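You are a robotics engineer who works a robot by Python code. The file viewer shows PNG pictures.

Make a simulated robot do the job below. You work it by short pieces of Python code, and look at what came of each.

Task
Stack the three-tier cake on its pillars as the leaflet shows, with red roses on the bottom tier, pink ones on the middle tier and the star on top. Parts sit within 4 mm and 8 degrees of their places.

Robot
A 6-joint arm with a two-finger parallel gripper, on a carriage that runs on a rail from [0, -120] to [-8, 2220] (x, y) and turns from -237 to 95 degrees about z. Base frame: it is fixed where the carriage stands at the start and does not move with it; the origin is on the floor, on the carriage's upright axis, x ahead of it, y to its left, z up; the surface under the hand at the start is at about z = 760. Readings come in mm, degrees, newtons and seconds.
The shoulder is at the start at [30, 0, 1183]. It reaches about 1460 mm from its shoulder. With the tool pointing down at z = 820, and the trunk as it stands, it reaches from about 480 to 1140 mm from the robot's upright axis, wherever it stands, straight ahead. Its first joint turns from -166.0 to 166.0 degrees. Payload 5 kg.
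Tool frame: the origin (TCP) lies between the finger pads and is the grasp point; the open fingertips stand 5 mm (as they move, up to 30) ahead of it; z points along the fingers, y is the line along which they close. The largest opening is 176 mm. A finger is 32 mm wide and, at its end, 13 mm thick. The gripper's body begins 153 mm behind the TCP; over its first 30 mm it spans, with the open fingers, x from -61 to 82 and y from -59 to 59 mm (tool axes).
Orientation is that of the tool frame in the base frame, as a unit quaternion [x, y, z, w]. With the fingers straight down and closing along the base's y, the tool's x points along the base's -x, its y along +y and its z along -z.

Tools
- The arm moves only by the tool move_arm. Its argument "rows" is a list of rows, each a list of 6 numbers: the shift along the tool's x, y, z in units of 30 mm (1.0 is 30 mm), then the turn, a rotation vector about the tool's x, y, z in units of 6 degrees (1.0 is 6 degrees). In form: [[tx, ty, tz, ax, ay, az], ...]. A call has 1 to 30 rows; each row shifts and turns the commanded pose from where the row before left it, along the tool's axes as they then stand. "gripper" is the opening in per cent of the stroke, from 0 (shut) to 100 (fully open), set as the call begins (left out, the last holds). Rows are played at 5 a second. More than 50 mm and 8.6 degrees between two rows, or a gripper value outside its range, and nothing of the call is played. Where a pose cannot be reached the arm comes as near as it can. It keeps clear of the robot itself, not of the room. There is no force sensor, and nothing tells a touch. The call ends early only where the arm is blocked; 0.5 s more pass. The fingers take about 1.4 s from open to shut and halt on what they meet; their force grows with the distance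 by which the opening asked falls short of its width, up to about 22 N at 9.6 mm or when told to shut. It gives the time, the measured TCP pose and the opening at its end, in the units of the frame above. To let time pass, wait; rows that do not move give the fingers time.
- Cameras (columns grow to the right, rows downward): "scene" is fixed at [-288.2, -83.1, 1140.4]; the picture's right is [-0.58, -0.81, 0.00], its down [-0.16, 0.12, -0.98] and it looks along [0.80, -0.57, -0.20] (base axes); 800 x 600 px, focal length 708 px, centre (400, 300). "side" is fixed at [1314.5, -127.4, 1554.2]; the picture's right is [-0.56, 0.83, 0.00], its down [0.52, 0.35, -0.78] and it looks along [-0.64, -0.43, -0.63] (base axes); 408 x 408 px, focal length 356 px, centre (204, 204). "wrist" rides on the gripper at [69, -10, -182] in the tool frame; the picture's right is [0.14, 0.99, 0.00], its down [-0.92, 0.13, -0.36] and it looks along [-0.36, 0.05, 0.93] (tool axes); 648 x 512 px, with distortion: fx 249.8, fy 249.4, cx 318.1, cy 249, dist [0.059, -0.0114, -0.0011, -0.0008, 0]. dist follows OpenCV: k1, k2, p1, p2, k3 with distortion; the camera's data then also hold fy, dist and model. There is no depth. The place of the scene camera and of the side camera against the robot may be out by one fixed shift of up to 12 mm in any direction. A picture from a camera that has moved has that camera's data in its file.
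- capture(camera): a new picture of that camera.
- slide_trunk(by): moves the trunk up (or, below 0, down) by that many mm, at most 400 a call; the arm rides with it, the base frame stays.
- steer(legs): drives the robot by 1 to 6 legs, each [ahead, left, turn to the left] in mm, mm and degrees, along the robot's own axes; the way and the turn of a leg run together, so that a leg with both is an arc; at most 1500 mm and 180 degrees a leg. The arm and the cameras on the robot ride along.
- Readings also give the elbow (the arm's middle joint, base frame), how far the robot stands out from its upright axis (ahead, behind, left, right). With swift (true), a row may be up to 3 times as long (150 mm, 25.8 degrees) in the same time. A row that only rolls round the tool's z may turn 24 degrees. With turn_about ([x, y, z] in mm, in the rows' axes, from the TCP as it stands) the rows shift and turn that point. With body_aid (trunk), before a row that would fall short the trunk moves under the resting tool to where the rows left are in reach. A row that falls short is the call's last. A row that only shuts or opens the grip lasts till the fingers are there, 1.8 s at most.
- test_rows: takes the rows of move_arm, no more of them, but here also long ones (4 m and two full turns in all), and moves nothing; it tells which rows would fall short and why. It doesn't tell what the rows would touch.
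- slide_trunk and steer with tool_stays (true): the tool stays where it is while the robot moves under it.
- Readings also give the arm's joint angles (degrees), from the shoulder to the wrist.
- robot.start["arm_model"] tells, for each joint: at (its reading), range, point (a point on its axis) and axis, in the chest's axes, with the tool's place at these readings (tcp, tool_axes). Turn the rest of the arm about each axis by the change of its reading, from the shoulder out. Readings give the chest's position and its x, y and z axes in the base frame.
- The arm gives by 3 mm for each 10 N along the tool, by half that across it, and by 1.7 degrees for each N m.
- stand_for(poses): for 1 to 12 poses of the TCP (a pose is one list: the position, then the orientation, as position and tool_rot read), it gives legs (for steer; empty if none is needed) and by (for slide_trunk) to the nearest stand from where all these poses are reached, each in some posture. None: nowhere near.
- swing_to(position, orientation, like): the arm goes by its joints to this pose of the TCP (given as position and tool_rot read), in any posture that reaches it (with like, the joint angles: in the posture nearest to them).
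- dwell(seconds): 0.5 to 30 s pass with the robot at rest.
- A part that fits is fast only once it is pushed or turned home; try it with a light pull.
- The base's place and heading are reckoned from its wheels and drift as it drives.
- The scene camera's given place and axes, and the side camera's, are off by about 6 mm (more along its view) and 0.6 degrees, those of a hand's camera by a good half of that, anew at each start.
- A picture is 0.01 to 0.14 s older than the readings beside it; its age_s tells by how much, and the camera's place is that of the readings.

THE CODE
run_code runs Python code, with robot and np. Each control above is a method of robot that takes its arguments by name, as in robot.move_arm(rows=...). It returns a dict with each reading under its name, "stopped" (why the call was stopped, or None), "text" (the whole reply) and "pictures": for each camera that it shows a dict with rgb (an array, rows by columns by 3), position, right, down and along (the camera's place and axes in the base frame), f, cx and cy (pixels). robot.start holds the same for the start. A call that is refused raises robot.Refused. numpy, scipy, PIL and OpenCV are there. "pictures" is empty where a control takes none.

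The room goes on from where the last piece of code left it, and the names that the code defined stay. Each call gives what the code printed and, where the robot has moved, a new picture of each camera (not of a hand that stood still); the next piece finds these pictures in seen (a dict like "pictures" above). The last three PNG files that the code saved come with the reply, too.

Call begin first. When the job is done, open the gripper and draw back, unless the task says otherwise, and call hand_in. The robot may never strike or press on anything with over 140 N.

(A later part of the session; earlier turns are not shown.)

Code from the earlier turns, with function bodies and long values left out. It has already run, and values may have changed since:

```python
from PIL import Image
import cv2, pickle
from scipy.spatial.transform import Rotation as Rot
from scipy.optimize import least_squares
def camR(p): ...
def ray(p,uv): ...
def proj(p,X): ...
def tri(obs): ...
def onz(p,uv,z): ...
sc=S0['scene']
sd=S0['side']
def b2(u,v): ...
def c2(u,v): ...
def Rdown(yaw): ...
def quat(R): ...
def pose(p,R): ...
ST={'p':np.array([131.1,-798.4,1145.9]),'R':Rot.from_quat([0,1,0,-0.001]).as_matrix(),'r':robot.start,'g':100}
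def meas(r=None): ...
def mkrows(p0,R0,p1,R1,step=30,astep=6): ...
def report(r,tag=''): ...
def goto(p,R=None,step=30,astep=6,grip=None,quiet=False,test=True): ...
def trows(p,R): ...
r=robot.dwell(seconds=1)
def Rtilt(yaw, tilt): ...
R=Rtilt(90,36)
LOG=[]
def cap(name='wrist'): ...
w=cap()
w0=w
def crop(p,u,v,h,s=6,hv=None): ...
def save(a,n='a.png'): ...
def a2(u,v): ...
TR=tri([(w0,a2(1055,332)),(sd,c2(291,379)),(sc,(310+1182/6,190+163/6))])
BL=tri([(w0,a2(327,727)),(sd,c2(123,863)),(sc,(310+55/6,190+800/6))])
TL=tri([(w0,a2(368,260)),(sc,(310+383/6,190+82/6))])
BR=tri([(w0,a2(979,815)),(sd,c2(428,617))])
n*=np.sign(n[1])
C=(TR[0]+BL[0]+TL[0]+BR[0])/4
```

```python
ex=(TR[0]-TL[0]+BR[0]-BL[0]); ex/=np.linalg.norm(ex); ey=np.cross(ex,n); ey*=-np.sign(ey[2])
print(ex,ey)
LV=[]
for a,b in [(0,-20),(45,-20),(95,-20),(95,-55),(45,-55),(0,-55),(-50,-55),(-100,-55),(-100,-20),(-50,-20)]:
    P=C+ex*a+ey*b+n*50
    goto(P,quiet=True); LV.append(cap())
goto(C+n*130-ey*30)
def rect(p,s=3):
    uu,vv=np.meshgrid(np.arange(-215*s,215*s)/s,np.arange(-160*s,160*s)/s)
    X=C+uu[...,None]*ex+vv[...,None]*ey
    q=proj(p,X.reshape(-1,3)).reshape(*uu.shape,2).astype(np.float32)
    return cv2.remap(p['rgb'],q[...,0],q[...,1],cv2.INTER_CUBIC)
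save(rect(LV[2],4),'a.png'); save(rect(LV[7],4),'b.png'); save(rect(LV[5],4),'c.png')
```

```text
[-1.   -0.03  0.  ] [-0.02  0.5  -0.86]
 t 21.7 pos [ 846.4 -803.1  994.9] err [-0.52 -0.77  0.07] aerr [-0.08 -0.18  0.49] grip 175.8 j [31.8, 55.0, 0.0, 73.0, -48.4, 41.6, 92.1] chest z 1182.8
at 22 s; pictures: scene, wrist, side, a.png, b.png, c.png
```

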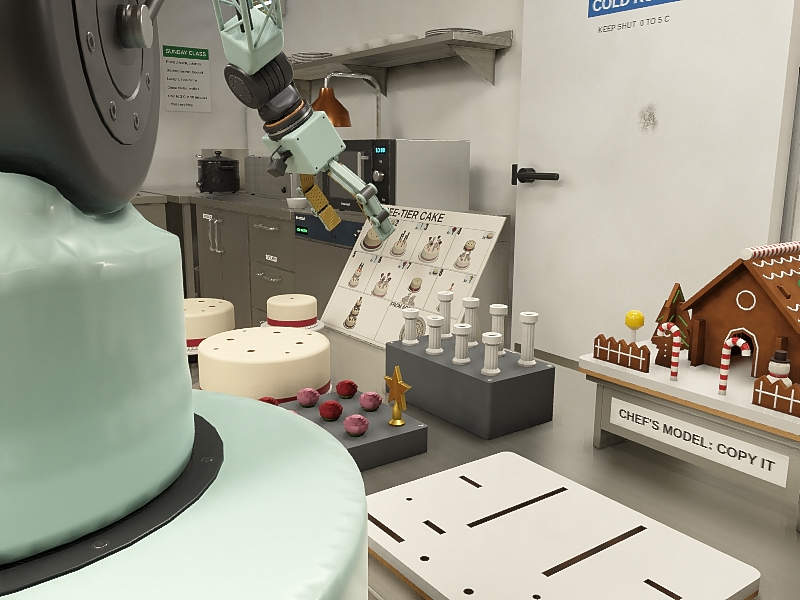

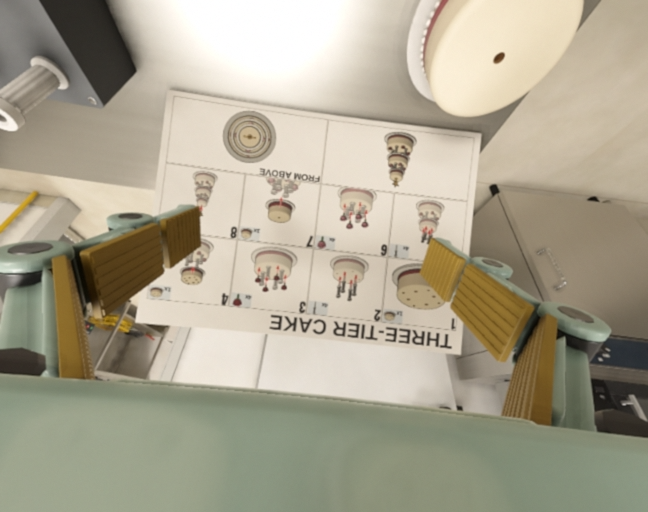

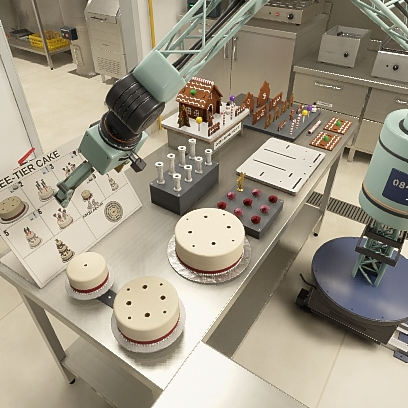

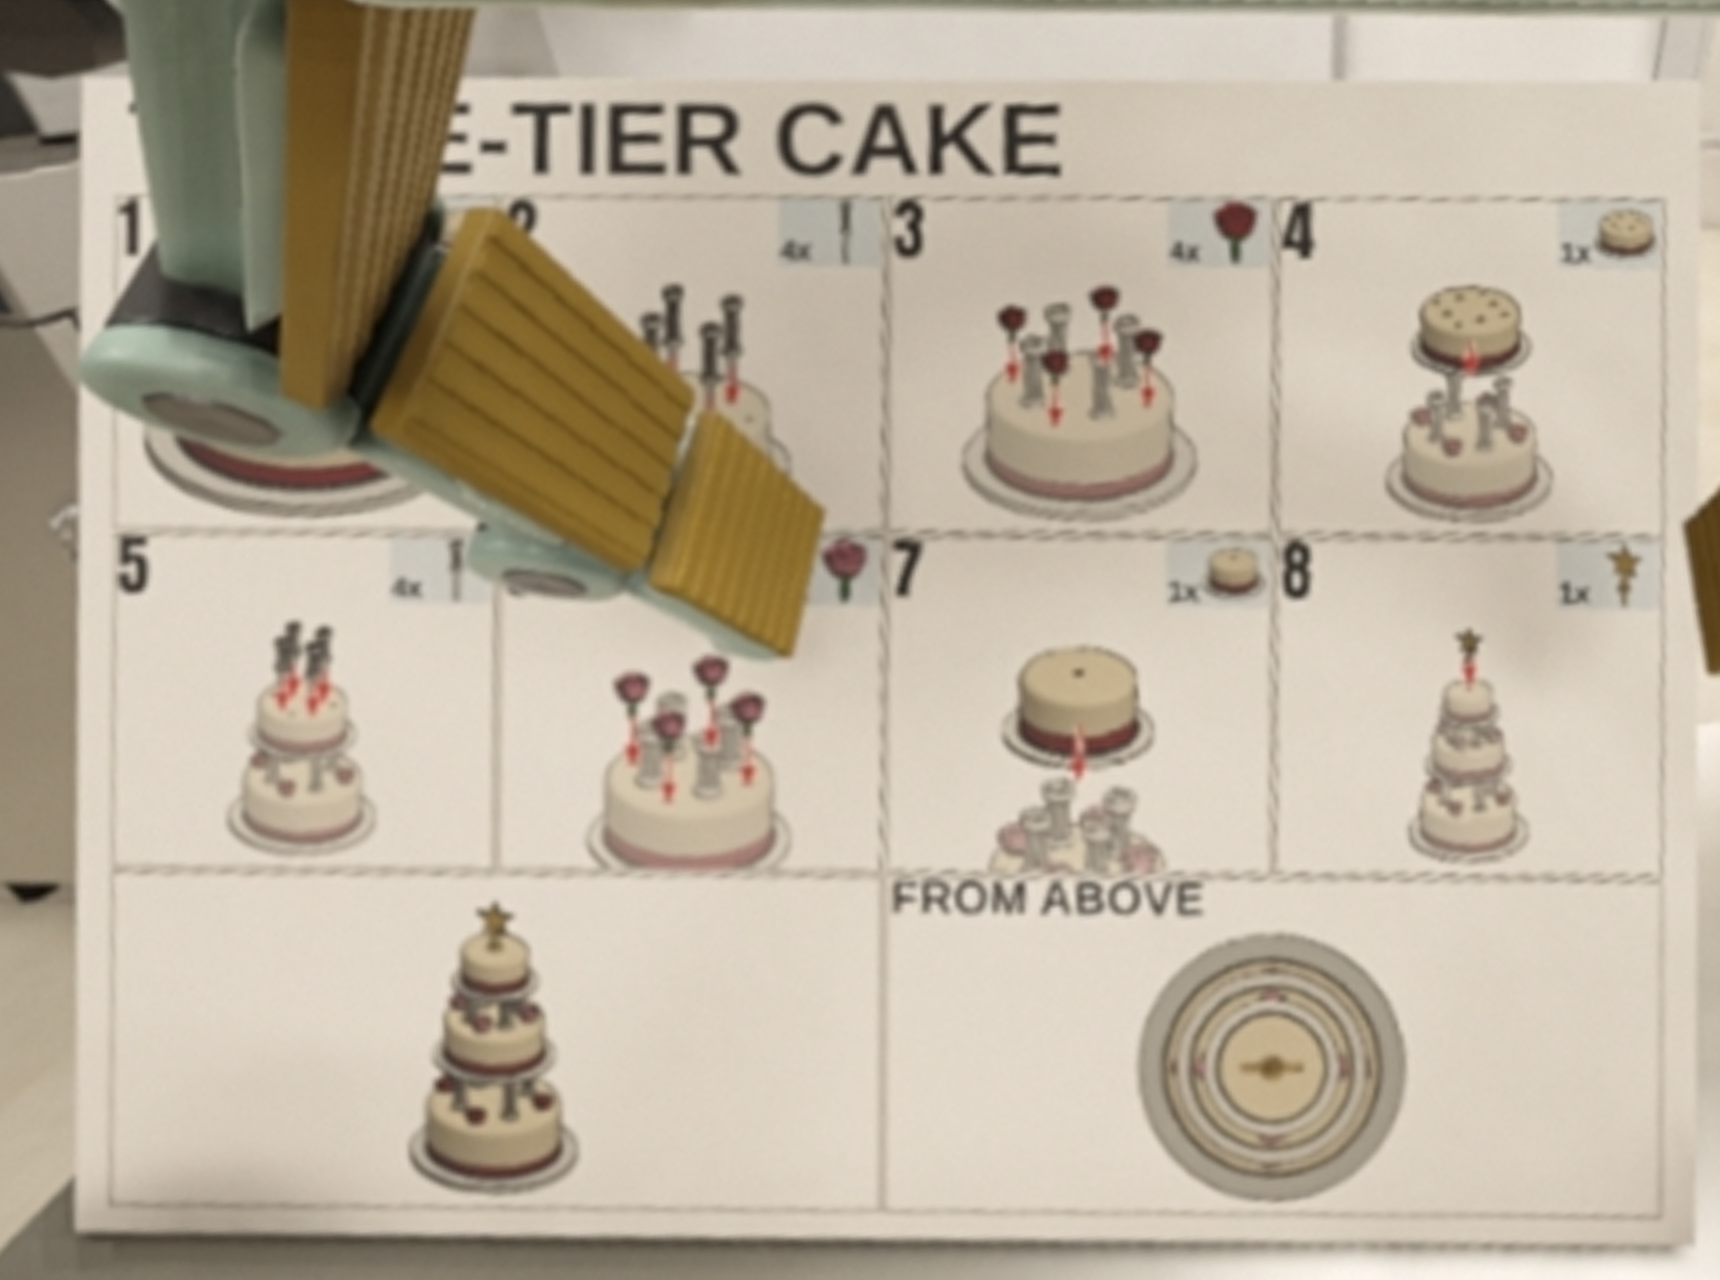

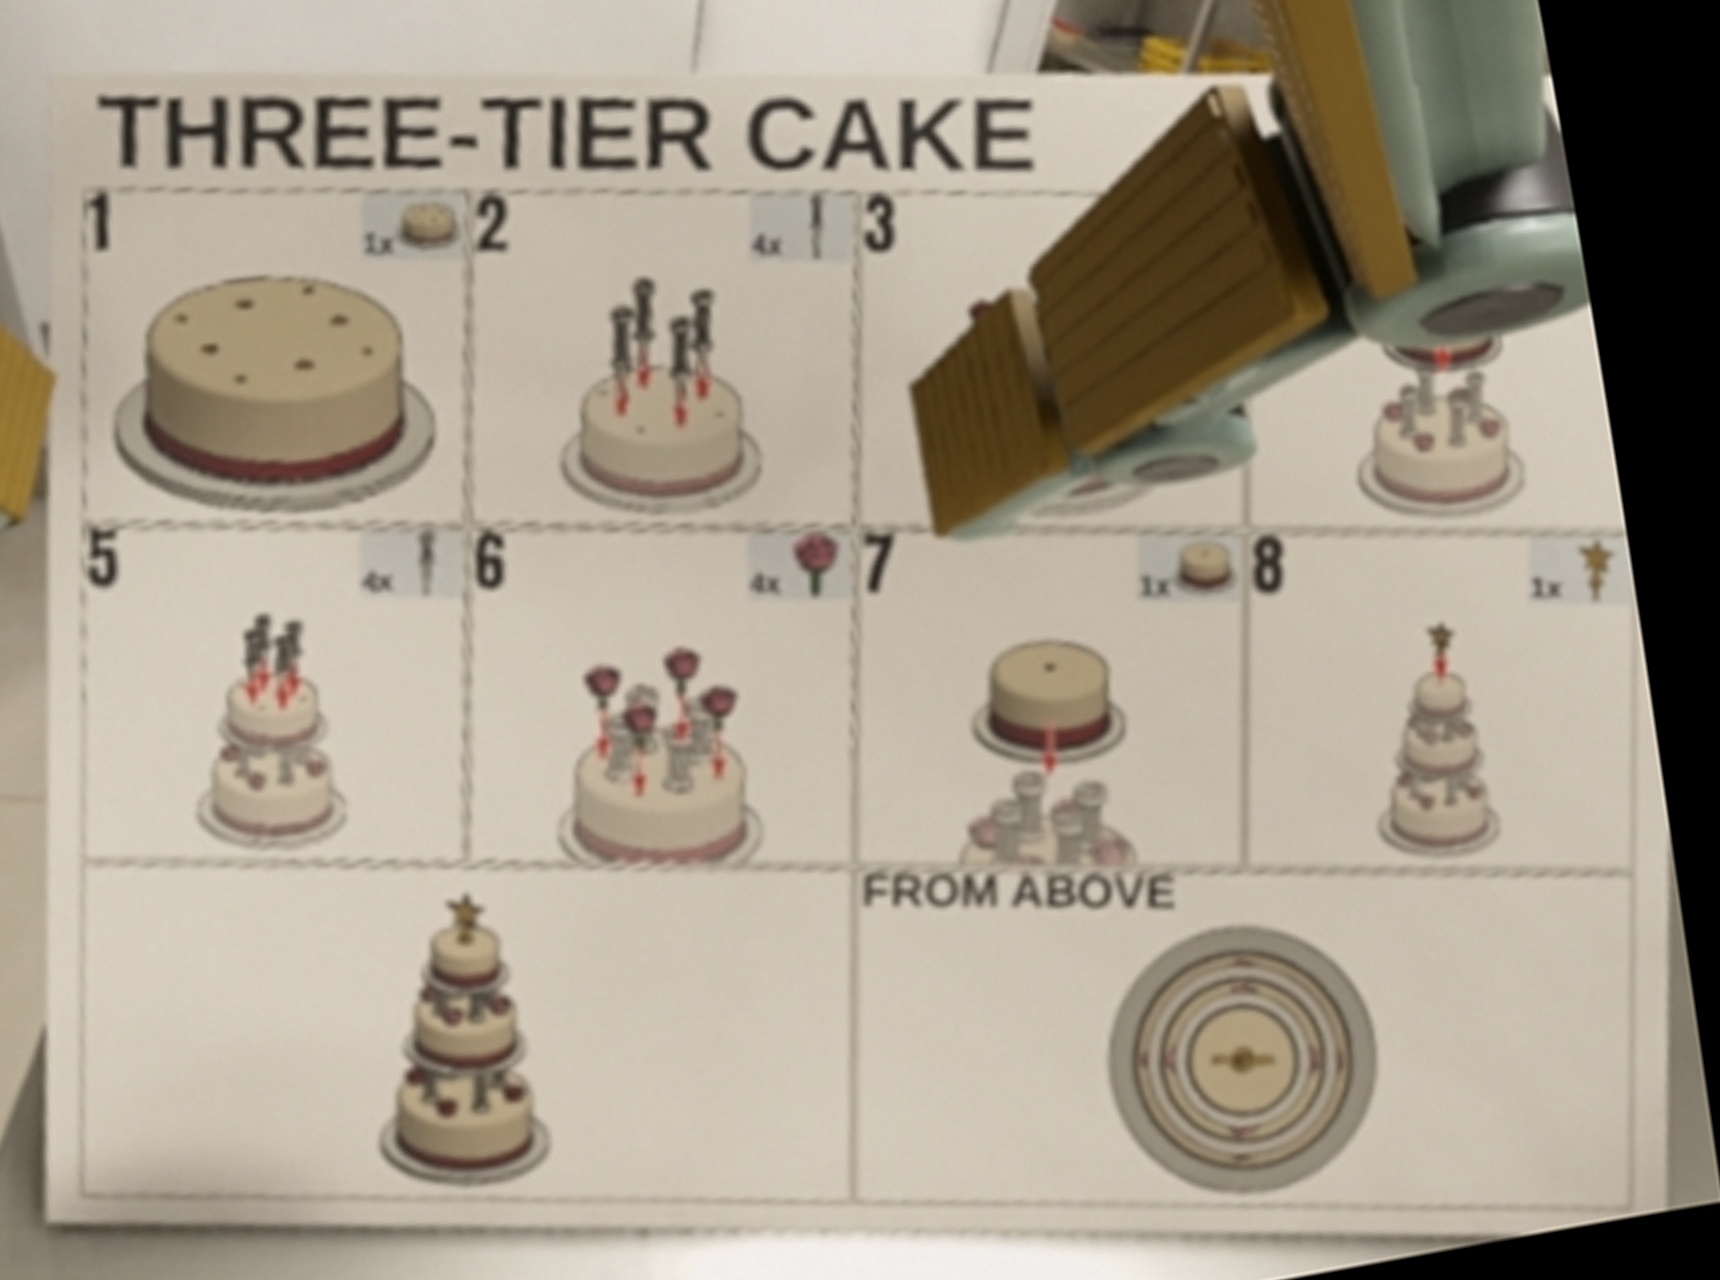

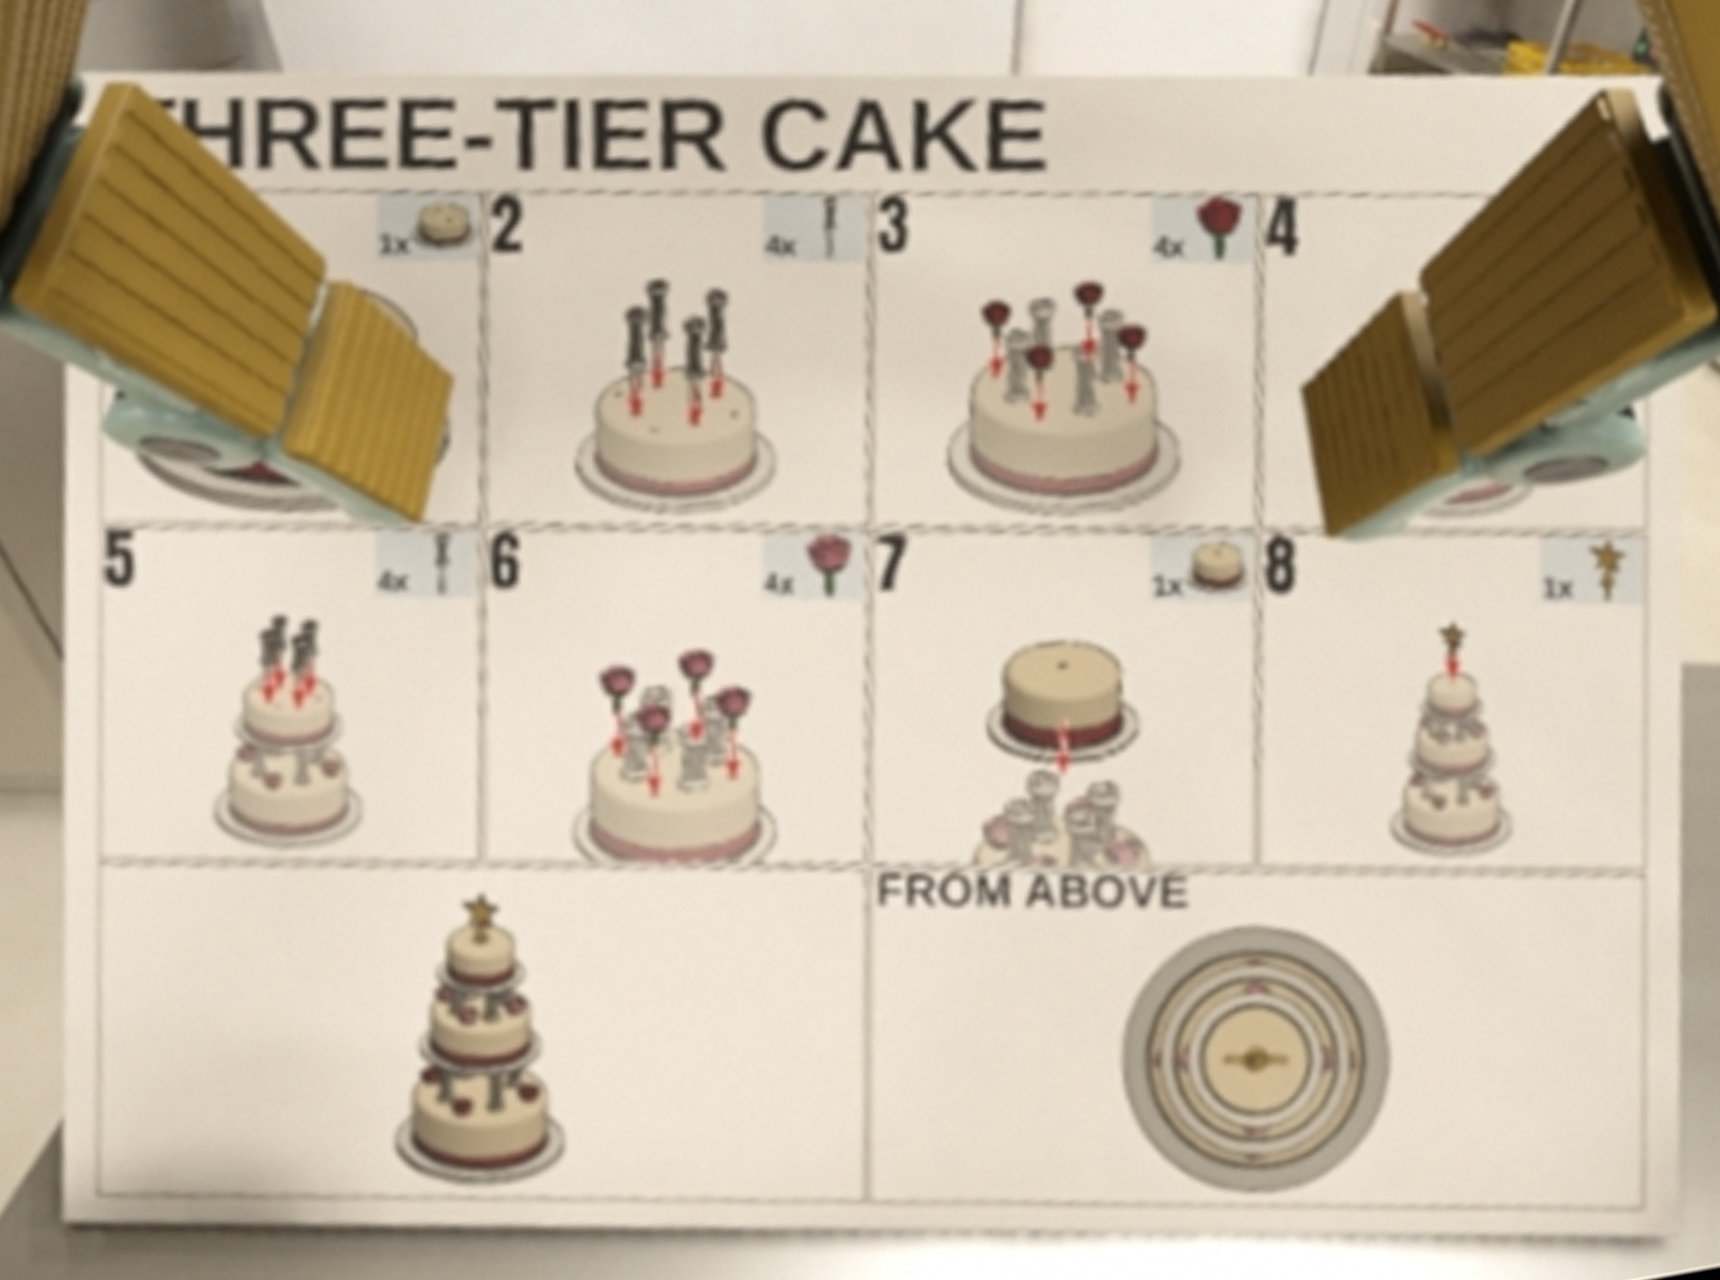

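```python
def cap(name='wrist'):
    r=robot.capture(camera=name); p=r['pictures'][name]
    p['tp'],p['tR']=meas(); p['cp']=ST['p'].copy(); p['cR']=ST['R'].copy(); p['grip']=ST['r']['grip_width']; p['j']=ST['r']['joint angles']
    if name=='wrist': LOG.append(p)
    return p
goto([760,-620,1050],Rdown(90))
CAL=[]
B=np.array([694,-525,0.])
for yaw in (90,135,180,225,270):
    R=Rdown(yaw)
    goto(B+[0,0,980],R,quiet=True,astep=8); CAL.append(cap())
    goto(B+[0,0,895],R,quiet=True); CAL.append(cap())
    goto(B+[0,0,910]-R[:,0]*60,R); CAL.append(cap())
for p in CAL:
    print(p['tR'].T@(p['position']-p['tp']), np.degrees(Rot.from_matrix(p['tR'].T@camR(p)).as_rotvec()))
save(np.vstack([np.hstack([CAL[i]['rgb'][:400] for i in row]) for row in ((0,1,2),(6,7,8),(12,13,14))]))
```

```text
t 23.8 pos [ 758.9 -621.7 1052. ] err [-1.1 -1.7  2. ] aerr [-0.08 -0.24  0.16] grip 176.2 j [35.4, 43.9, 0.0, 81.2, 0.2, 54.7, 54.3] chest z 1182.8 
 t 27.3 pos [ 693.7 -586.7  909.9] err [-0.3 -1.7 -0.1] aerr [ 0.49 -0.    0.24] grip 176.2 j [36.4, 46.9, 0.0, 96.3, 0.7, 36.9, 52.9] chest z 1183.3 
 t 31.2 pos [ 735.1 -567.2  911.6] err [-1.33  0.23  1.6 ] aerr [ 0.28  0.38 -0.03] grip 176.2 j [33.5, 48.5, 0.0, 92.4, 0.2, 39.6, 11.4] chest z 1181.8 
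 t 34.8 pos [ 752.6 -525.1  910.9] err [-1.4 -0.1  0.9] aerr [0.11 0.46 0.11] grip 176.2 j [30.3, 48.0, 0.0, 93.5, 0.0, 38.9, -30.4] chest z 1181.7 
 t 38.6 pos [ 734.9 -482.2  912.7] err [-1.53  0.37  2.7 ] aerr [-0.04  0.11  0.18] grip 176.2 j [28.4, 45.6, 0.0, 99.6, -0.2, 34.8, -73.3] chest z 1181.7 
 t 42.4 pos [ 692.4 -465.3  910.9] err [-1.6 -0.3  0.9] aerr [-0.49 -0.16  0.  ] grip 176.2 j [28.6, 43.1, 0.0, 106.4, -0.8, 30.2, -118.0] chest z 1182.6 
[  68.61   -9.17 -183.15] [-17.58 -15.18  81.01]
[  68.55   -9.99 -183.14] [-17.37 -15.26  80.99]
[  68.41  -10.61 -184.23] [-17.57 -15.18  81.08]
[  69.09   -8.47 -182.7 ] [-17.23 -15.22  81.04]
[  68.31   -9.42 -182.2 ] [-17.42 -15.23  80.89]
[  68.08   -9.3  -180.94] [-17.57 -15.1   81.08]
[  67.51  -10.06 -184.84] [-17.53 -15.25  81.18]
[  68.47   -8.63 -182.48] [-17.5  -15.31  81.14]
[  68.09  -10.5  -182.78] [-17.67 -15.15  81.04]
[  68.27  -11.28 -181.4 ] [-17.57 -15.13  80.92]
[  70.18  -10.37 -183.62] [-17.46 -15.12  80.93]
[  69.17   -9.47 -183.88] [-17.41 -15.44  81.11]
[  68.54   -9.21 -183.  ] [-17.4  -15.2   81.08]
[  68.76  -11.64 -181.62] [-17.48 -15.24  81.04]
[  68.36  -11.12 -183.6 ] [-17.58 -15.05  81.08]
at 42 s; pictures: scene, wrist, side, a.png
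```

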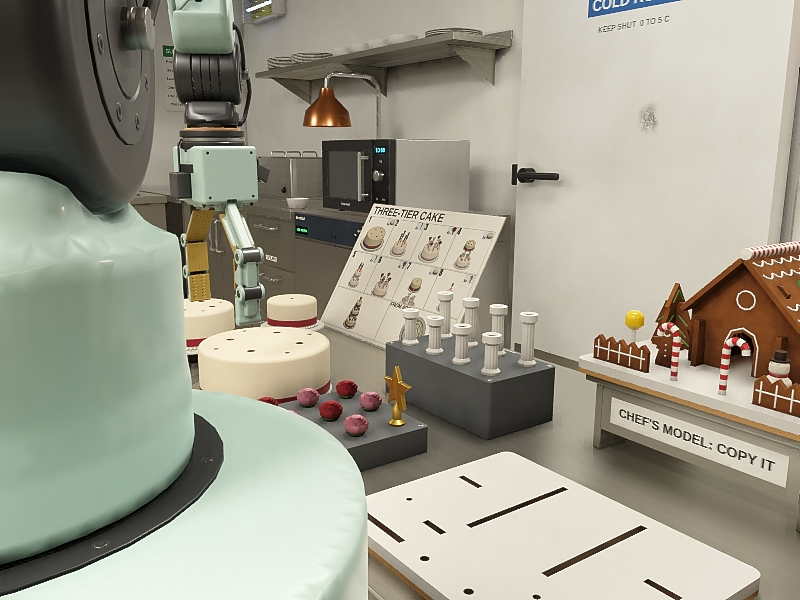

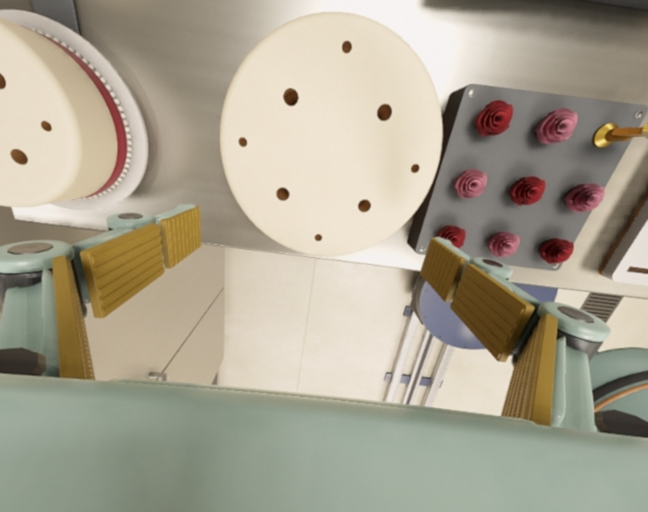

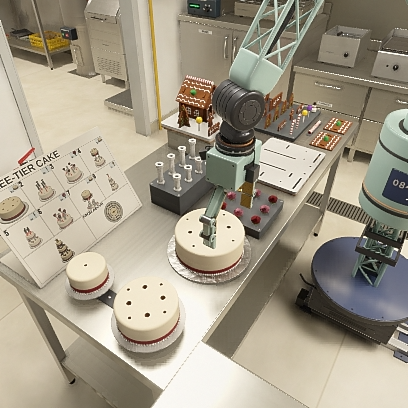

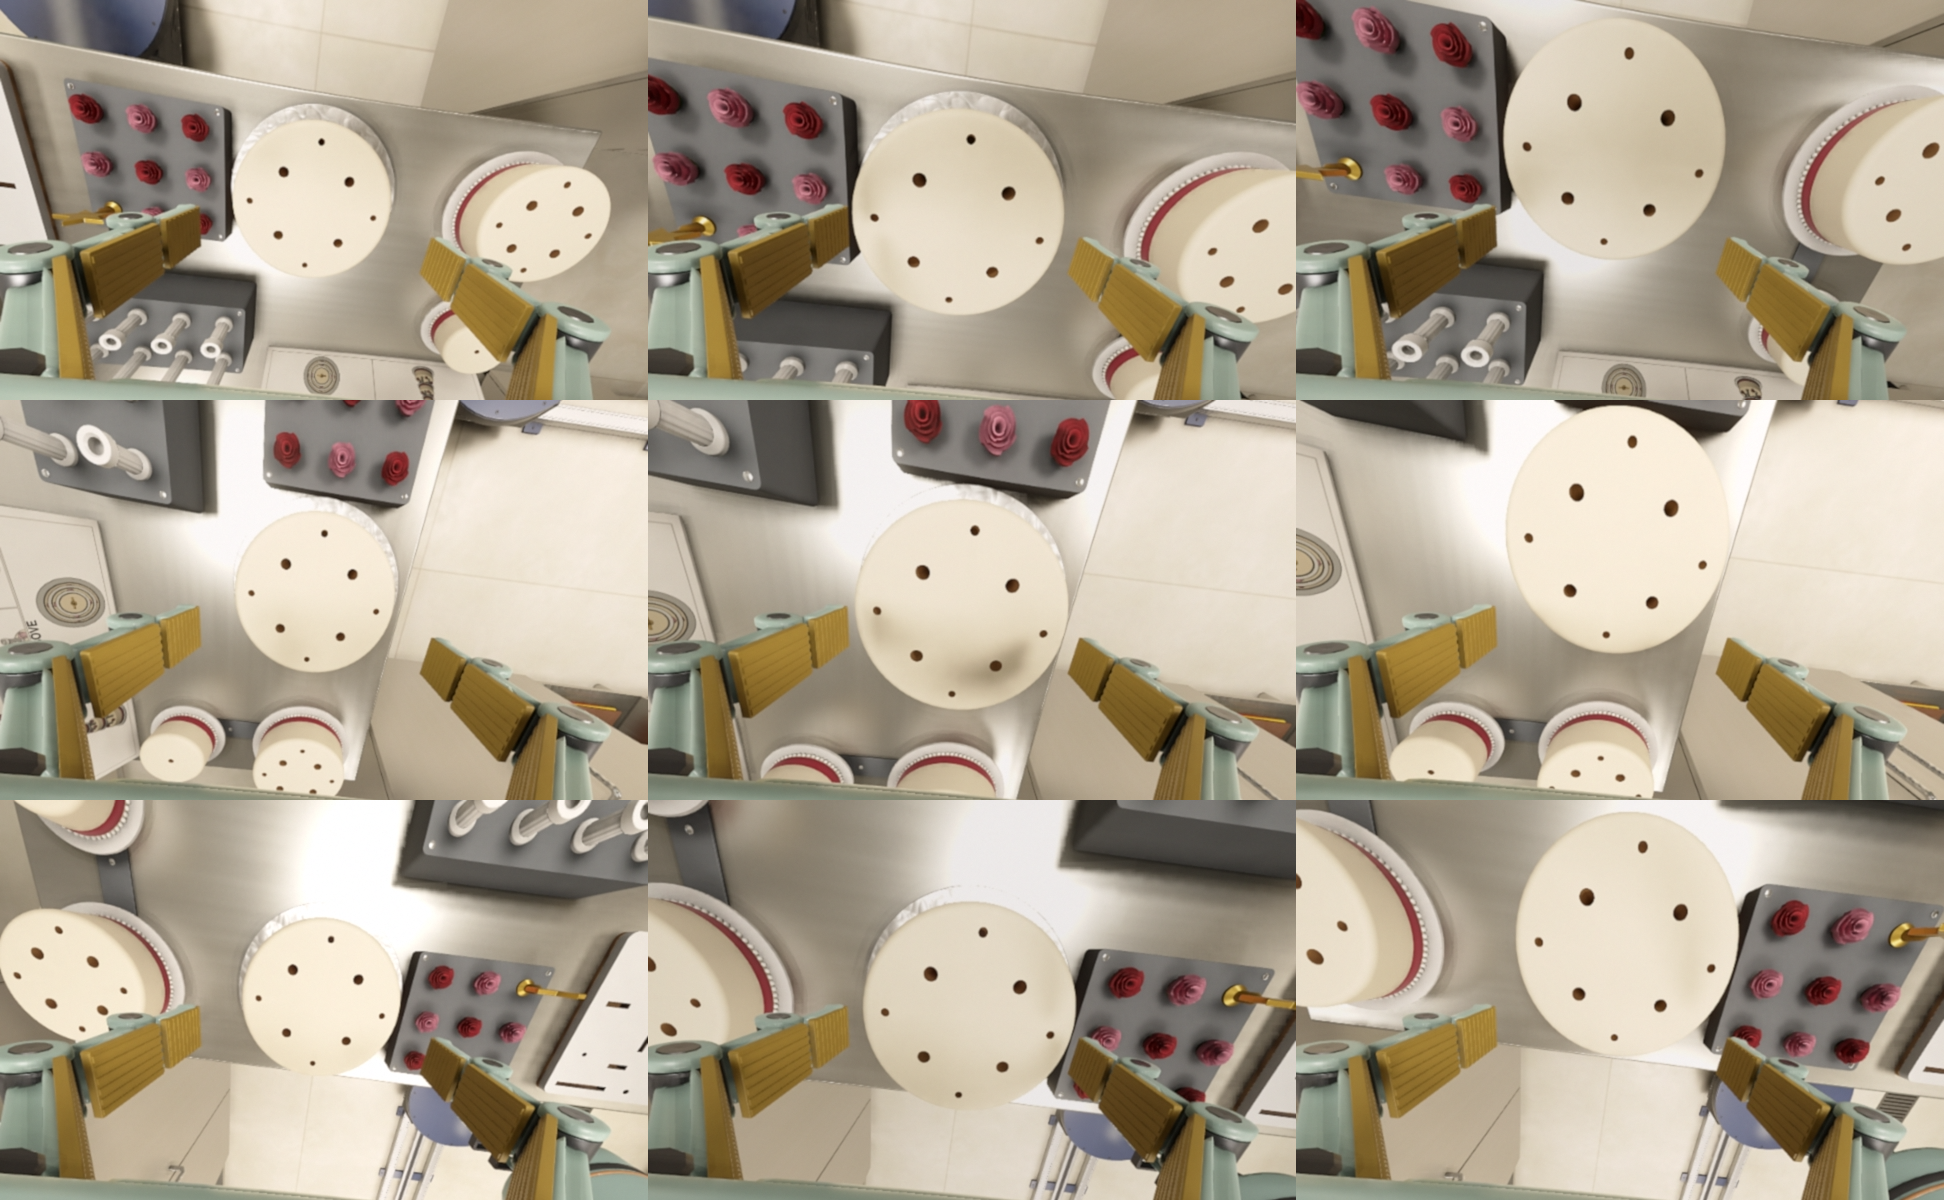

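```python
from scipy import ndimage as ndi
def blob(p,uv,win=11,search=9):
    b=p['rgb'][...,2].astype(float); H,W=b.shape
    u,v=int(round(uv[0])),int(round(uv[1])); m=win+search
    if u<m or v<m or u>=W-m or v>=H-m: return None
    s=b[v-m:v+m+1,u-m:u+m+1]; bg=np.percentile(s,70)
    if bg<140: return None
    lab,n=ndi.label(s<bg*0.55)
    best=None
    for i in range(1,n+1):
        yy,xx=np.nonzero(lab==i)
        if len(yy)<6 or len(yy)>420 or yy.min()<2 or xx.min()<2 or yy.max()>2*m-2 or xx.max()>2*m-2: continue
        d=np.hypot(xx.mean()-m,yy.mean()-m)
        if d<search and (best is None or d<best[0]): best=(d,i)
    if best is None: return None
    M=ndi.binary_dilation(lab==best[1],iterations=3); ring=ndi.binary_dilation(M,iterations=2)&~M
    bg=np.median(s[ring])
    if s[ring].std()>12: return None
    lo=bg*0.33
    w=np.clip((bg*0.97-s)/(bg*0.97-lo),0,1)*M
    yy,xx=np.mgrid[:2*m+1,:2*m+1]
    return np.array([(w*xx).sum()/w.sum()+u-m,(w*yy).sum()/w.sum()+v-m]), w.sum()
HB=np.array([[694+39.6*a,-525+39.6*b,861] for a,b in ((-1,1),(1,1),(1,-1),(-1,-1))]+[[694+80*a,-525+80*b,861] for a,b in ((0,1),(1,0),(0,-1),(-1,0))],float)
HM=np.array([[979.5+27.3*a,-512+27.3*b,870] for a,b in ((-1,1),(1,1),(1,-1),(-1,-1))]+[[979.5+57*a,-512+57*b,870] for a,b in ((0,1),(1,0),(0,-1),(-1,0))],float)
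PT=np.vstack([HB,HM,[[979,-716,860]]])
OBS=[]
for i,p in enumerate(CAL):
    q=proj(p,PT); s=''
    for k in range(len(PT)):
        d=blob(p,q[k])
        if d is not None: OBS.append((i,k,d[0],d[1])); s+=f' {k}:{np.round(d[0]-q[k],1)}'
    print(i,s)
```

```text
0  0:[-6.4 -1.5] 1:[-8.  -1.5] 2:[-7.1 -2.9] 3:[-5.8 -2.8] 4:[-7.9  1.5] 6:[-6.  -4.8] 7:[-3.6 -1.8]
1  3:[-8.  -3.9] 7:[-5.2 -2.7]
2  3:[-9.  -2.2] 7:[-6.1 -0.3]
3  7:[-5.6 -5.8]
4 
5  7:[-7.6 -4. ]
6  7:[-5.1 -7.1]
7 
8 
9  8:[3.1 8.3]
10 
11 
12  0:[ 2.5 -7.7] 1:[ 3.5 -7.7] 2:[ 3.8 -7.2] 3:[ 2.6 -7.2] 6:[ 3.  -5.1] 7:[ 0.5 -7.7]
13  6:[ 2.5 -5.9]
14  0:[ 2.3 -8.6] 3:[ 2.6 -7.9] 6:[ 3.6 -4. ] 7:[-0.7 -8.5]
at 42 s; pictures: none, as the robot has not moved
```

```python
sh=np.mean([onz(CAL[i],uv,861)-PT[k] for i,k,uv,a in OBS if k<8],axis=0); print(sh)
def collect(CAL,PT,search=9,pj=proj):
    OBS=[]
    for i,p in enumerate(CAL):
        q=pj(p,PT); s=''
        for k in range(len(PT)):
            d=blob(p,q[k],search=search)
            if d is not None: OBS.append((i,k,d[0],d[1])); s+=f' {k}:{np.round(d[0]-q[k],1)}'
        print(i,s)
    return OBS
PT=PT+sh
OBS=collect(CAL,PT)
```

```text
[-4.56 -3.05  0.  ]
0  0:[-2.2 -3.6] 1:[-3.6 -3.6] 2:[-3.2 -4.6] 3:[-2.  -4.6] 4:[-3.4 -0.9] 5:[-5.5 -4.4] 6:[-2.3 -6.4] 7:[ 0.4 -3.7] 15:[-5.8 -4.8] 16:[-5. -7.]
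1  0:[-3.6 -4.5] 1:[-5.9 -4.6] 2:[-5.1 -6.2] 3:[-3.  -6.2] 4:[-5.5 -0.6] 7:[ 0.1 -5.2]
2  0:[-4.4 -2.7] 1:[-6.8 -2.9] 2:[-5.7 -4.8] 3:[-3.8 -4.8] 4:[-6.7  1.9] 6:[-4.1 -7.3] 7:[-0.6 -3.3]
3  0:[-2.8 -5.4] 1:[-3.5 -5.9] 2:[-2.6 -6.5] 3:[-1.8 -6.1] 4:[-5.2 -4.1] 5:[-4.3 -7.4] 6:[-0.6 -7.5] 7:[-0.8 -4. ]
4  0:[-5.3 -5.2] 3:[-3.1 -6.8] 6:[-1.2 -8.7] 7:[-1.7 -3.1]
5  0:[-4.5 -3.8] 1:[-5.5 -5.5] 2:[-3.3 -6.7] 3:[-2.  -5.5] 4:[-8.6 -2.1] 6:[-0.3 -7.9] 7:[-0.5 -1. ]
6  0:[-3.2 -4.6] 1:[-2.8 -5.6] 2:[-1.6 -5.6] 3:[-1.9 -4.8] 4:[-5.3 -5.2] 5:[-2.  -7.2] 6:[ 0.5 -4.9] 7:[-3. -2.] 11:[-1.1 -8.5] 14:[ 1.  -8.4] 15:[-1.7 -7.2] 16:[ 1.7 -7.8]
7  0:[-3.8 -6.3] 1:[-3.1 -7.7] 2:[-0.9 -7.9] 3:[-1.2 -6.3] 6:[ 2.5 -6.5] 7:[-3.1 -2.4]
8  0:[-5.8 -5.6] 1:[-4.8 -7.1] 2:[-2.6 -7.1] 3:[-3.3 -5.5] 6:[ 0.6 -5.9] 7:[-5.6 -0.9]
9  0:[-3.6 -6.1] 1:[-2.4 -6.7] 2:[-1.6 -6.3] 3:[-2.9 -5.4] 4:[-4.1 -7.8] 5:[-0.2 -7.7] 6:[-0.5 -3.9] 7:[-5.4 -4.2] 15:[ 0.2 -8. ] 16:[ 5.5 -6.6]
10  3:[-2.2 -8.7] 6:[ 1.2 -6.4]
11  0:[-3.8 -5.5] 1:[-2.3 -6.3] 2:[-1.5 -5.7] 3:[-3.  -4.7] 5:[ 0.2 -7.6] 6:[ 0.2 -2.1] 7:[-6.7 -2.7] 15:[ 0.6 -7.2]
12  0:[-1.4 -6. ] 1:[-0.3 -6. ] 2:[-0.4 -5.1] 3:[-1.7 -5.1] 4:[-0.6 -7.5] 5:[ 2.  -5.3] 6:[-1.5 -2.7] 7:[-3.7 -5.8] 8:[ 5.8 -5.5] 10:[ 7.3 -4.3] 11:[ 5.7 -4.8] 14:[ 7.1 -1.5] 15:[ 2.6 -5.8]
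13  1:[-1.5 -8.2] 2:[-1.7 -6.5] 3:[-4.6 -6.5] 5:[ 2.  -7.1] 6:[-3.9 -2.5]
14  0:[-3.1 -6.1] 1:[-1.1 -6.2] 2:[-1.3 -4.5] 3:[-3.7 -4.5] 5:[ 2.3 -5. ] 6:[-3.2  0.1] 7:[-6.7 -5.6] 15:[ 5.5 -5.3]
at 42 s; pictures: none, as the robot has not moved
```

```python
t0=np.mean([p['tR'].T@(p['position']-p['tp']) for p in CAL],axis=0)
R0=Rot.from_matrix([p['tR'].T@camR(p) for p in CAL]).mean().as_matrix(); print(t0,R0)
def toolpose(p,src):
    if src=='cmd': return p['cp'],p['cR']
    if src=='read': return p['tp'],p['tR']
    Rc=Rot.from_matrix(camR(p)).as_matrix()@R0.T; pc=p['position']-Rc@t0
    if src=='cam': return pc,Rc
    if src=='avg': return (pc+p['tp'])/2, Rot.from_matrix([Rc,p['tR']]).mean().as_matrix()
    if src=='avg3': return (pc+p['tp']+p['cp'])/3, Rot.from_matrix([Rc,p['tR']]).mean().as_matrix()
def mkcam(p,tp,tR,he):
    Rc=tR@R0@Rot.from_rotvec(np.radians(he[3:6])).as_matrix()
    q=dict(p); q['position']=tp+tR@(t0+he[:3]); q['right'],q['down'],q['along']=Rc.T; return q
def fit(CAL,OBS,PT,src):
    ks=sorted(k for k in set(o[1] for o in OBS) if sum(o[1]==k for o in OBS)>=3)
    O=[o for o in OBS if o[1] in ks]; TP=[toolpose(p,src) for p in CAL]
    def res(x):
        P=PT.copy(); P[ks]=x[6:].reshape(-1,3); cams=[proj(mkcam(p,*TP[i],x[:6]),P) for i,p in enumerate(CAL)]
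        return np.r_[np.concatenate([cams[i][k]-uv for i,k,uv,a in O]), x[:3]/3*0.5, x[3:6]/0.4*0.5]
    s=least_squares(res,np.r_[np.zeros(6),PT[ks].ravel()],loss='soft_l1')
    P=PT.copy(); P[ks]=s.x[6:].reshape(-1,3)
    print(src,'rms',np.sqrt(np.mean(s.fun[:-6]**2)),'he',s.x[:6]); return s.x[:6],P
he,P1=fit(CAL,OBS,PT,'avg'); print(P1)
P1[8:16]=HM+(P1[15]-HM[7])
OBS=collect(CAL,P1,6,lambda p,X: proj(mkcam(p,*toolpose(p,'avg'),he),X))
for src in ('cmd','read','cam','avg3','avg'): he,P2=fit(CAL,OBS,P1,src)
print(P2)
```

```text
[  68.56   -9.95 -182.9 ] [[ 0.14 -0.92 -0.36]
 [ 0.99  0.13  0.05]
 [-0.   -0.36  0.93]]
avg rms 0.35543373181705135 he [-1.26  3.31 -1.52 -0.47 -0.11  0.08]
[[ 648.78 -489.13  855.56]
 [ 727.92 -489.29  854.81]
 [ 727.63 -568.44  854.71]
 [ 648.39 -568.17  854.67]
 [ 688.45 -451.04  855.42]
 [ 766.41 -529.06  854.24]
 [ 687.84 -606.67  854.54]
 [ 610.49 -528.39  855.71]
 [ 947.64 -487.75  870.  ]
 [1002.24 -487.75  870.  ]
 [1002.24 -542.35  870.  ]
 [ 947.64 -542.35  870.  ]
 [ 974.94 -458.05  870.  ]
 [1031.94 -515.05  870.  ]
 [ 974.94 -572.05  870.  ]
 [ 918.69 -516.08  862.07]
 [ 976.01 -721.63  850.03]]
0  0:[0. 0.] 1:[-0.2  0.2] 2:[-0.2  0.2] 3:[-0.1  0.2] 4:[-0.   0.1] 5:[-0.2  0.2] 6:[-0.2  0.2] 7:[0.  0.2] 8:[-1.8 -0.6] 9:[-1.3 -0.7] 10:[-1.2 -0.2] 11:[-1.6 -0.1] 12:[-2.8  1.4] 13:[-3.1 -0.7] 14:[-0.5 -1.7] 15:[0.1 0.1] 16:[0.2 0.5]
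1  0:[0.2 0.1] 1:[0.2 0.3] 2:[0.1 0.6] 3:[-0.   0.5] 4:[0.2 0.1] 5:[0.2 0.6] 6:[0.1 0.8] 7:[-0. -0.] 8:[-0.7 -0.4] 11:[-0.6  0.5] 15:[1.6 0.5]
2  0:[-0.1  0.3] 1:[-0.3  0.1] 2:[-0.1 -0. ] 3:[-0.2  0.1] 4:[-0.3  0.3] 5:[-0.3 -0.1] 6:[-0.1  0.2] 7:[-0.1  0.3] 11:[-2.2 -0.7] 14:[-0.1 -2.9] 15:[ 0.2 -0.5]
3  0:[ 0.3 -0.2] 1:[ 0.1 -0.1] 2:[-0.  -0.2] 3:[ 0.2 -0.2] 4:[ 0.3 -0.2] 5:[-0.1  0. ] 6:[-0.  -0.1] 7:[ 0.2 -0.3] 8:[-0.5 -1. ] 9:[-0.2 -0.8] 10:[-0.5 -0.5] 11:[-0.8 -0.6] 13:[-0.9 -1.4] 14:[ 0.7 -1.2] 15:[0.1 0.2]
4  0:[-0.5  0.1] 1:[-0.5  0.2] 2:[-0.7  0.3] 3:[-0.7  0.1] 4:[-0.6  0.2] 5:[-0.7  0.3] 6:[-0.8  0.4] 7:[-0.5  0. ] 8:[-1. -1.] 15:[-0.4  0.5]
5  0:[ 0.3 -0.3] 1:[ 0.4 -0.3] 2:[ 0.2 -0.2] 3:[ 0.2 -0.3] 4:[ 0.4 -0.5] 5:[ 0.3 -0.3] 6:[-0.  -0.1] 7:[ 0.2 -0.2] 10:[ 0.4 -0.4] 11:[-0.2 -0.9] 13:[-0.1 -1.7] 14:[ 1.7 -1.3] 15:[0.8 0.2]
6  0:[0.1 0.1] 1:[ 0.2 -0.2] 2:[ 0.4 -0. ] 3:[0.3 0.3] 4:[ 0.1 -0. ] 5:[ 0.3 -0.1] 6:[0.3 0.2] 7:[0.1 0.3] 8:[ 0.8 -1.3] 11:[ 0.4 -1.3] 12:[-0.7 -1.4] 14:[ 1.9 -1. ] 15:[ 0.3 -0.2] 16:[0.6 0.1]
7  0:[0.6 0.1] 1:[0.7 0.3] 2:[0.6 0.2] 3:[0.8 0.4] 4:[0.7 0. ] 5:[0.7 0.1] 6:[0.7 0.8] 7:[0.6 0.2]
8  0:[-0.4 -0.6] 1:[-0.2 -0.7] 2:[-0.1 -0.7] 3:[-0.1 -0.5] 4:[-0.2 -0.7] 5:[-0.1 -0.6] 6:[-0.2 -0.5] 7:[-0.4 -0.4] 8:[ 0.6 -1.6] 11:[-0.  -1.6] 15:[ 0.  -0.2] 16:[-0.5  0.5]
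9  0:[-0.7 -0.3] 1:[-0.7 -0.3] 2:[-0.6 -0.4] 3:[-0.7 -0.1] 4:[-0.7 -0.2] 5:[-0.5 -0.3] 6:[-0.5 -0.2] 7:[-0.7 -0.2] 8:[ 0.6 -1.1] 9:[ 0.3 -1. ] 10:[ 0.2 -1.2] 11:[ 0.4 -1.5] 12:[-0.6 -1.9] 13:[ 1.4 -1.8] 15:[-0.7 -0.4] 16:[ 0.1 -0.4]
10  0:[ 0.2 -1.1] 1:[ 0.5 -0.9] 2:[ 0.7 -0.9] 3:[ 0.5 -0.8] 4:[ 0.4 -0.9] 5:[ 0.7 -0.7] 6:[ 0.7 -0.7] 7:[ 0.4 -1.1] 11:[ 2. -2.] 15:[ 0.6 -0.9]
11  0:[0.3 0.7] 1:[0.2 0.7] 2:[0.  0.7] 3:[0.1 0.7] 4:[0.2 0.8] 5:[0.1 0.7] 6:[0.  0.8] 7:[0.2 0.7] 8:[1.3 0.4] 9:[1.  0.9] 12:[-0.4 -0.5] 15:[-0.3  1.3]
12  0:[-0.  -0.4] 1:[-0.  -0.3] 2:[-0.  -0.1] 3:[-0.2 -0.2] 4:[-0.1 -0.1] 5:[ 0.2 -0. ] 6:[-0.2 -0.2] 7:[ 0.1 -0.5] 8:[2.6 0.6] 9:[2.7 0.9] 10:[2.6 0.8] 11:[2.6 0.5] 12:[ 2.2 -1.1] 14:[3.2 3.2] 15:[0.3 0.1]
13  0:[-0.5 -0.5] 1:[-0.3 -0.3] 2:[-0.2 -0.3] 3:[-0.4 -0.2] 4:[-0.4 -0.4] 5:[-0.1 -0.1] 6:[-0.3 -0.1] 7:[-0.4 -0.4] 8:[2.8 0.3] 15:[-0.3 -0.4]
14  0:[-0.2 -0.1] 1:[-0.1 -0.1] 2:[ 0.1 -0. ] 3:[-0.1  0. ] 4:[-0.2 -0. ] 5:[ 0.2 -0. ] 6:[0.1 0.1] 7:[-0.3 -0.1] 15:[ 0.3 -0.1]
cmd rms 0.7335172785746117 he [-1.83  4.53  0.   -0.29 -0.41  0.55]
read rms 0.5261373504125936 he [-1.4   3.3  -1.33 -0.46 -0.11  0.08]
cam rms 0.5987128075331596 he [-1.26  3.75 -1.35 -0.46 -0.19 -0.03]
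avg3 rms 0.362447337136808 he [-1.67  4.03 -0.53 -0.4  -0.28  0.25]
avg rms 0.4219899311630184 he [-1.38  3.53 -0.17 -0.46 -0.15  0.04]
[[ 648.77 -489.17  853.77]
 [ 727.84 -489.38  853.57]
 [ 727.55 -568.44  853.58]
 [ 648.49 -568.13  853.65]
 [ 688.42 -451.09  854.  ]
 [ 766.1  -529.06  853.49]
 [ 687.89 -606.5   853.94]
 [ 610.45 -528.48  854.07]
 [ 945.87 -488.48  861.23]
 [ 998.92 -488.46  862.89]
 [ 999.69 -543.05  862.24]
 [ 946.09 -543.29  860.88]
 [ 972.03 -461.21  862.28]
 [1028.09 -515.72  861.39]
 [ 972.74 -570.22  861.75]
 [ 918.77 -516.01  860.81]
 [ 974.76 -720.84  850.34]]
at 42 s; pictures: none, as the robot has not moved
```

```python
B=np.array([688,-529,0.])
goto(B+[0,0,960],Rdown(180),astep=8,quiet=True)
for rv,dz in (([0,-25,0],930),([0,22,0],930),([25,0,0],950),([-25,0,0],950),([0,-35,0],920),([15,15,0],940)):
    R=Rdown(150)@Rot.from_rotvec(np.radians(rv)).as_matrix()
    P=B+[0,0,854]-R[:,2]*(dz-854)
    t=trows(P,R)
    if 'every' not in t: print(rv,t); continue
    goto(P,R,astep=8); CAL.append(cap())
goto(B+[0,0,930],Rdown(150))
FG={}
for g in (100,80,60,40,25,15,8,0):
    r=robot.move_arm(rows=[[0]*6]*3,gripper=g); ST['r']=r
    FG[g]=(cap(),cap('scene')); print(g,r['grip_width'],r['position'],r['t'])
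save(np.vstack([np.hstack([FG[g][0]['rgb'][100:400] for g in row]) for row in ((100,80),(60,40),(25,15),(8,0))]))
save(np.hstack([crop(FG[g][1],265,235,75,3,95) for g in (100,60,25,0)]),'b.png')
```

```text
[0, -25, 0] would fall short: row 2 (row 2: the arm can't take that pose from this posture; short by 10.0 mm and 8.0 degrees; another posture of the arm reaches the last pose; with body_aid the robot looks for a place from which the rows are in reach)
 t 46.9 pos [ 711.7 -545.1  927.9] err [-0.96 -1.86  3.43] aerr [-0.02  0.09  0.01] grip 176.2 j [32.6, 55.0, 0.0, 77.2, -1.1, 69.8, -2.1] chest z 1182.6 
 t 48.5 pos [ 706.4 -495.5  943.5] err [-1.89 -1.64  2.49] aerr [ 0.21 -0.12 -0.26] grip 176.2 j [20.0, 45.2, 0.0, 100.5, -35.8, 44.9, 38.3] chest z 1182.6 
 t 50.5 pos [ 667.5 -564.1  943.8] err [-0.21  0.04  2.79] aerr [-0.05 -0.05  0.32] grip 176.2 j [45.8, 46.4, 0.0, 97.5, 32.8, 48.4, -40.9] chest z 1182.6 
[0, -35, 0] would fall short: row 3 (row 3: joint 4 at its end (1 is at the shoulder); short by 6.0 mm and 4.0 degrees; another posture of the arm reaches the last pose; with body_aid the robot looks for a place from which the rows are in reach)
 t 52.3 pos [ 716.8 -522.3  936.9] err [-1.26 -1.35  2.73] aerr [ 0.38 -0.02  0.11] grip 176.2 j [26.0, 51.1, 0.0, 84.9, -15.3, 61.2, 13.4] chest z 1183.2 
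 t 53.7 pos [ 685.5 -530.1  932. ] err [-2.5 -1.1  2. ] aerr [-0.09 -0.33 -0.27] grip 176.2 j [33.2, 43.1, 0.0, 102.2, 0.2, 34.4, -3.1] chest z 1183.2 
100 176.2 [686.6, -530.5, 932.9] 54.4
80 140.7 [686.6, -530.5, 932.9] 55.8
60 106.1 [686.6, -530.5, 932.9] 57.0
40 70.0 [686.6, -530.5, 932.9] 58.2
25 44.2 [686.6, -530.5, 932.9] 59.4
15 25.8 [686.7, -530.6, 932.9] 60.4
8 14.3 [686.6, -530.5, 932.9] 61.4
0 0.0 [686.6, -530.5, 932.9] 62.6
at 63 s; pictures: scene, wrist, side, a.png, b.png
```

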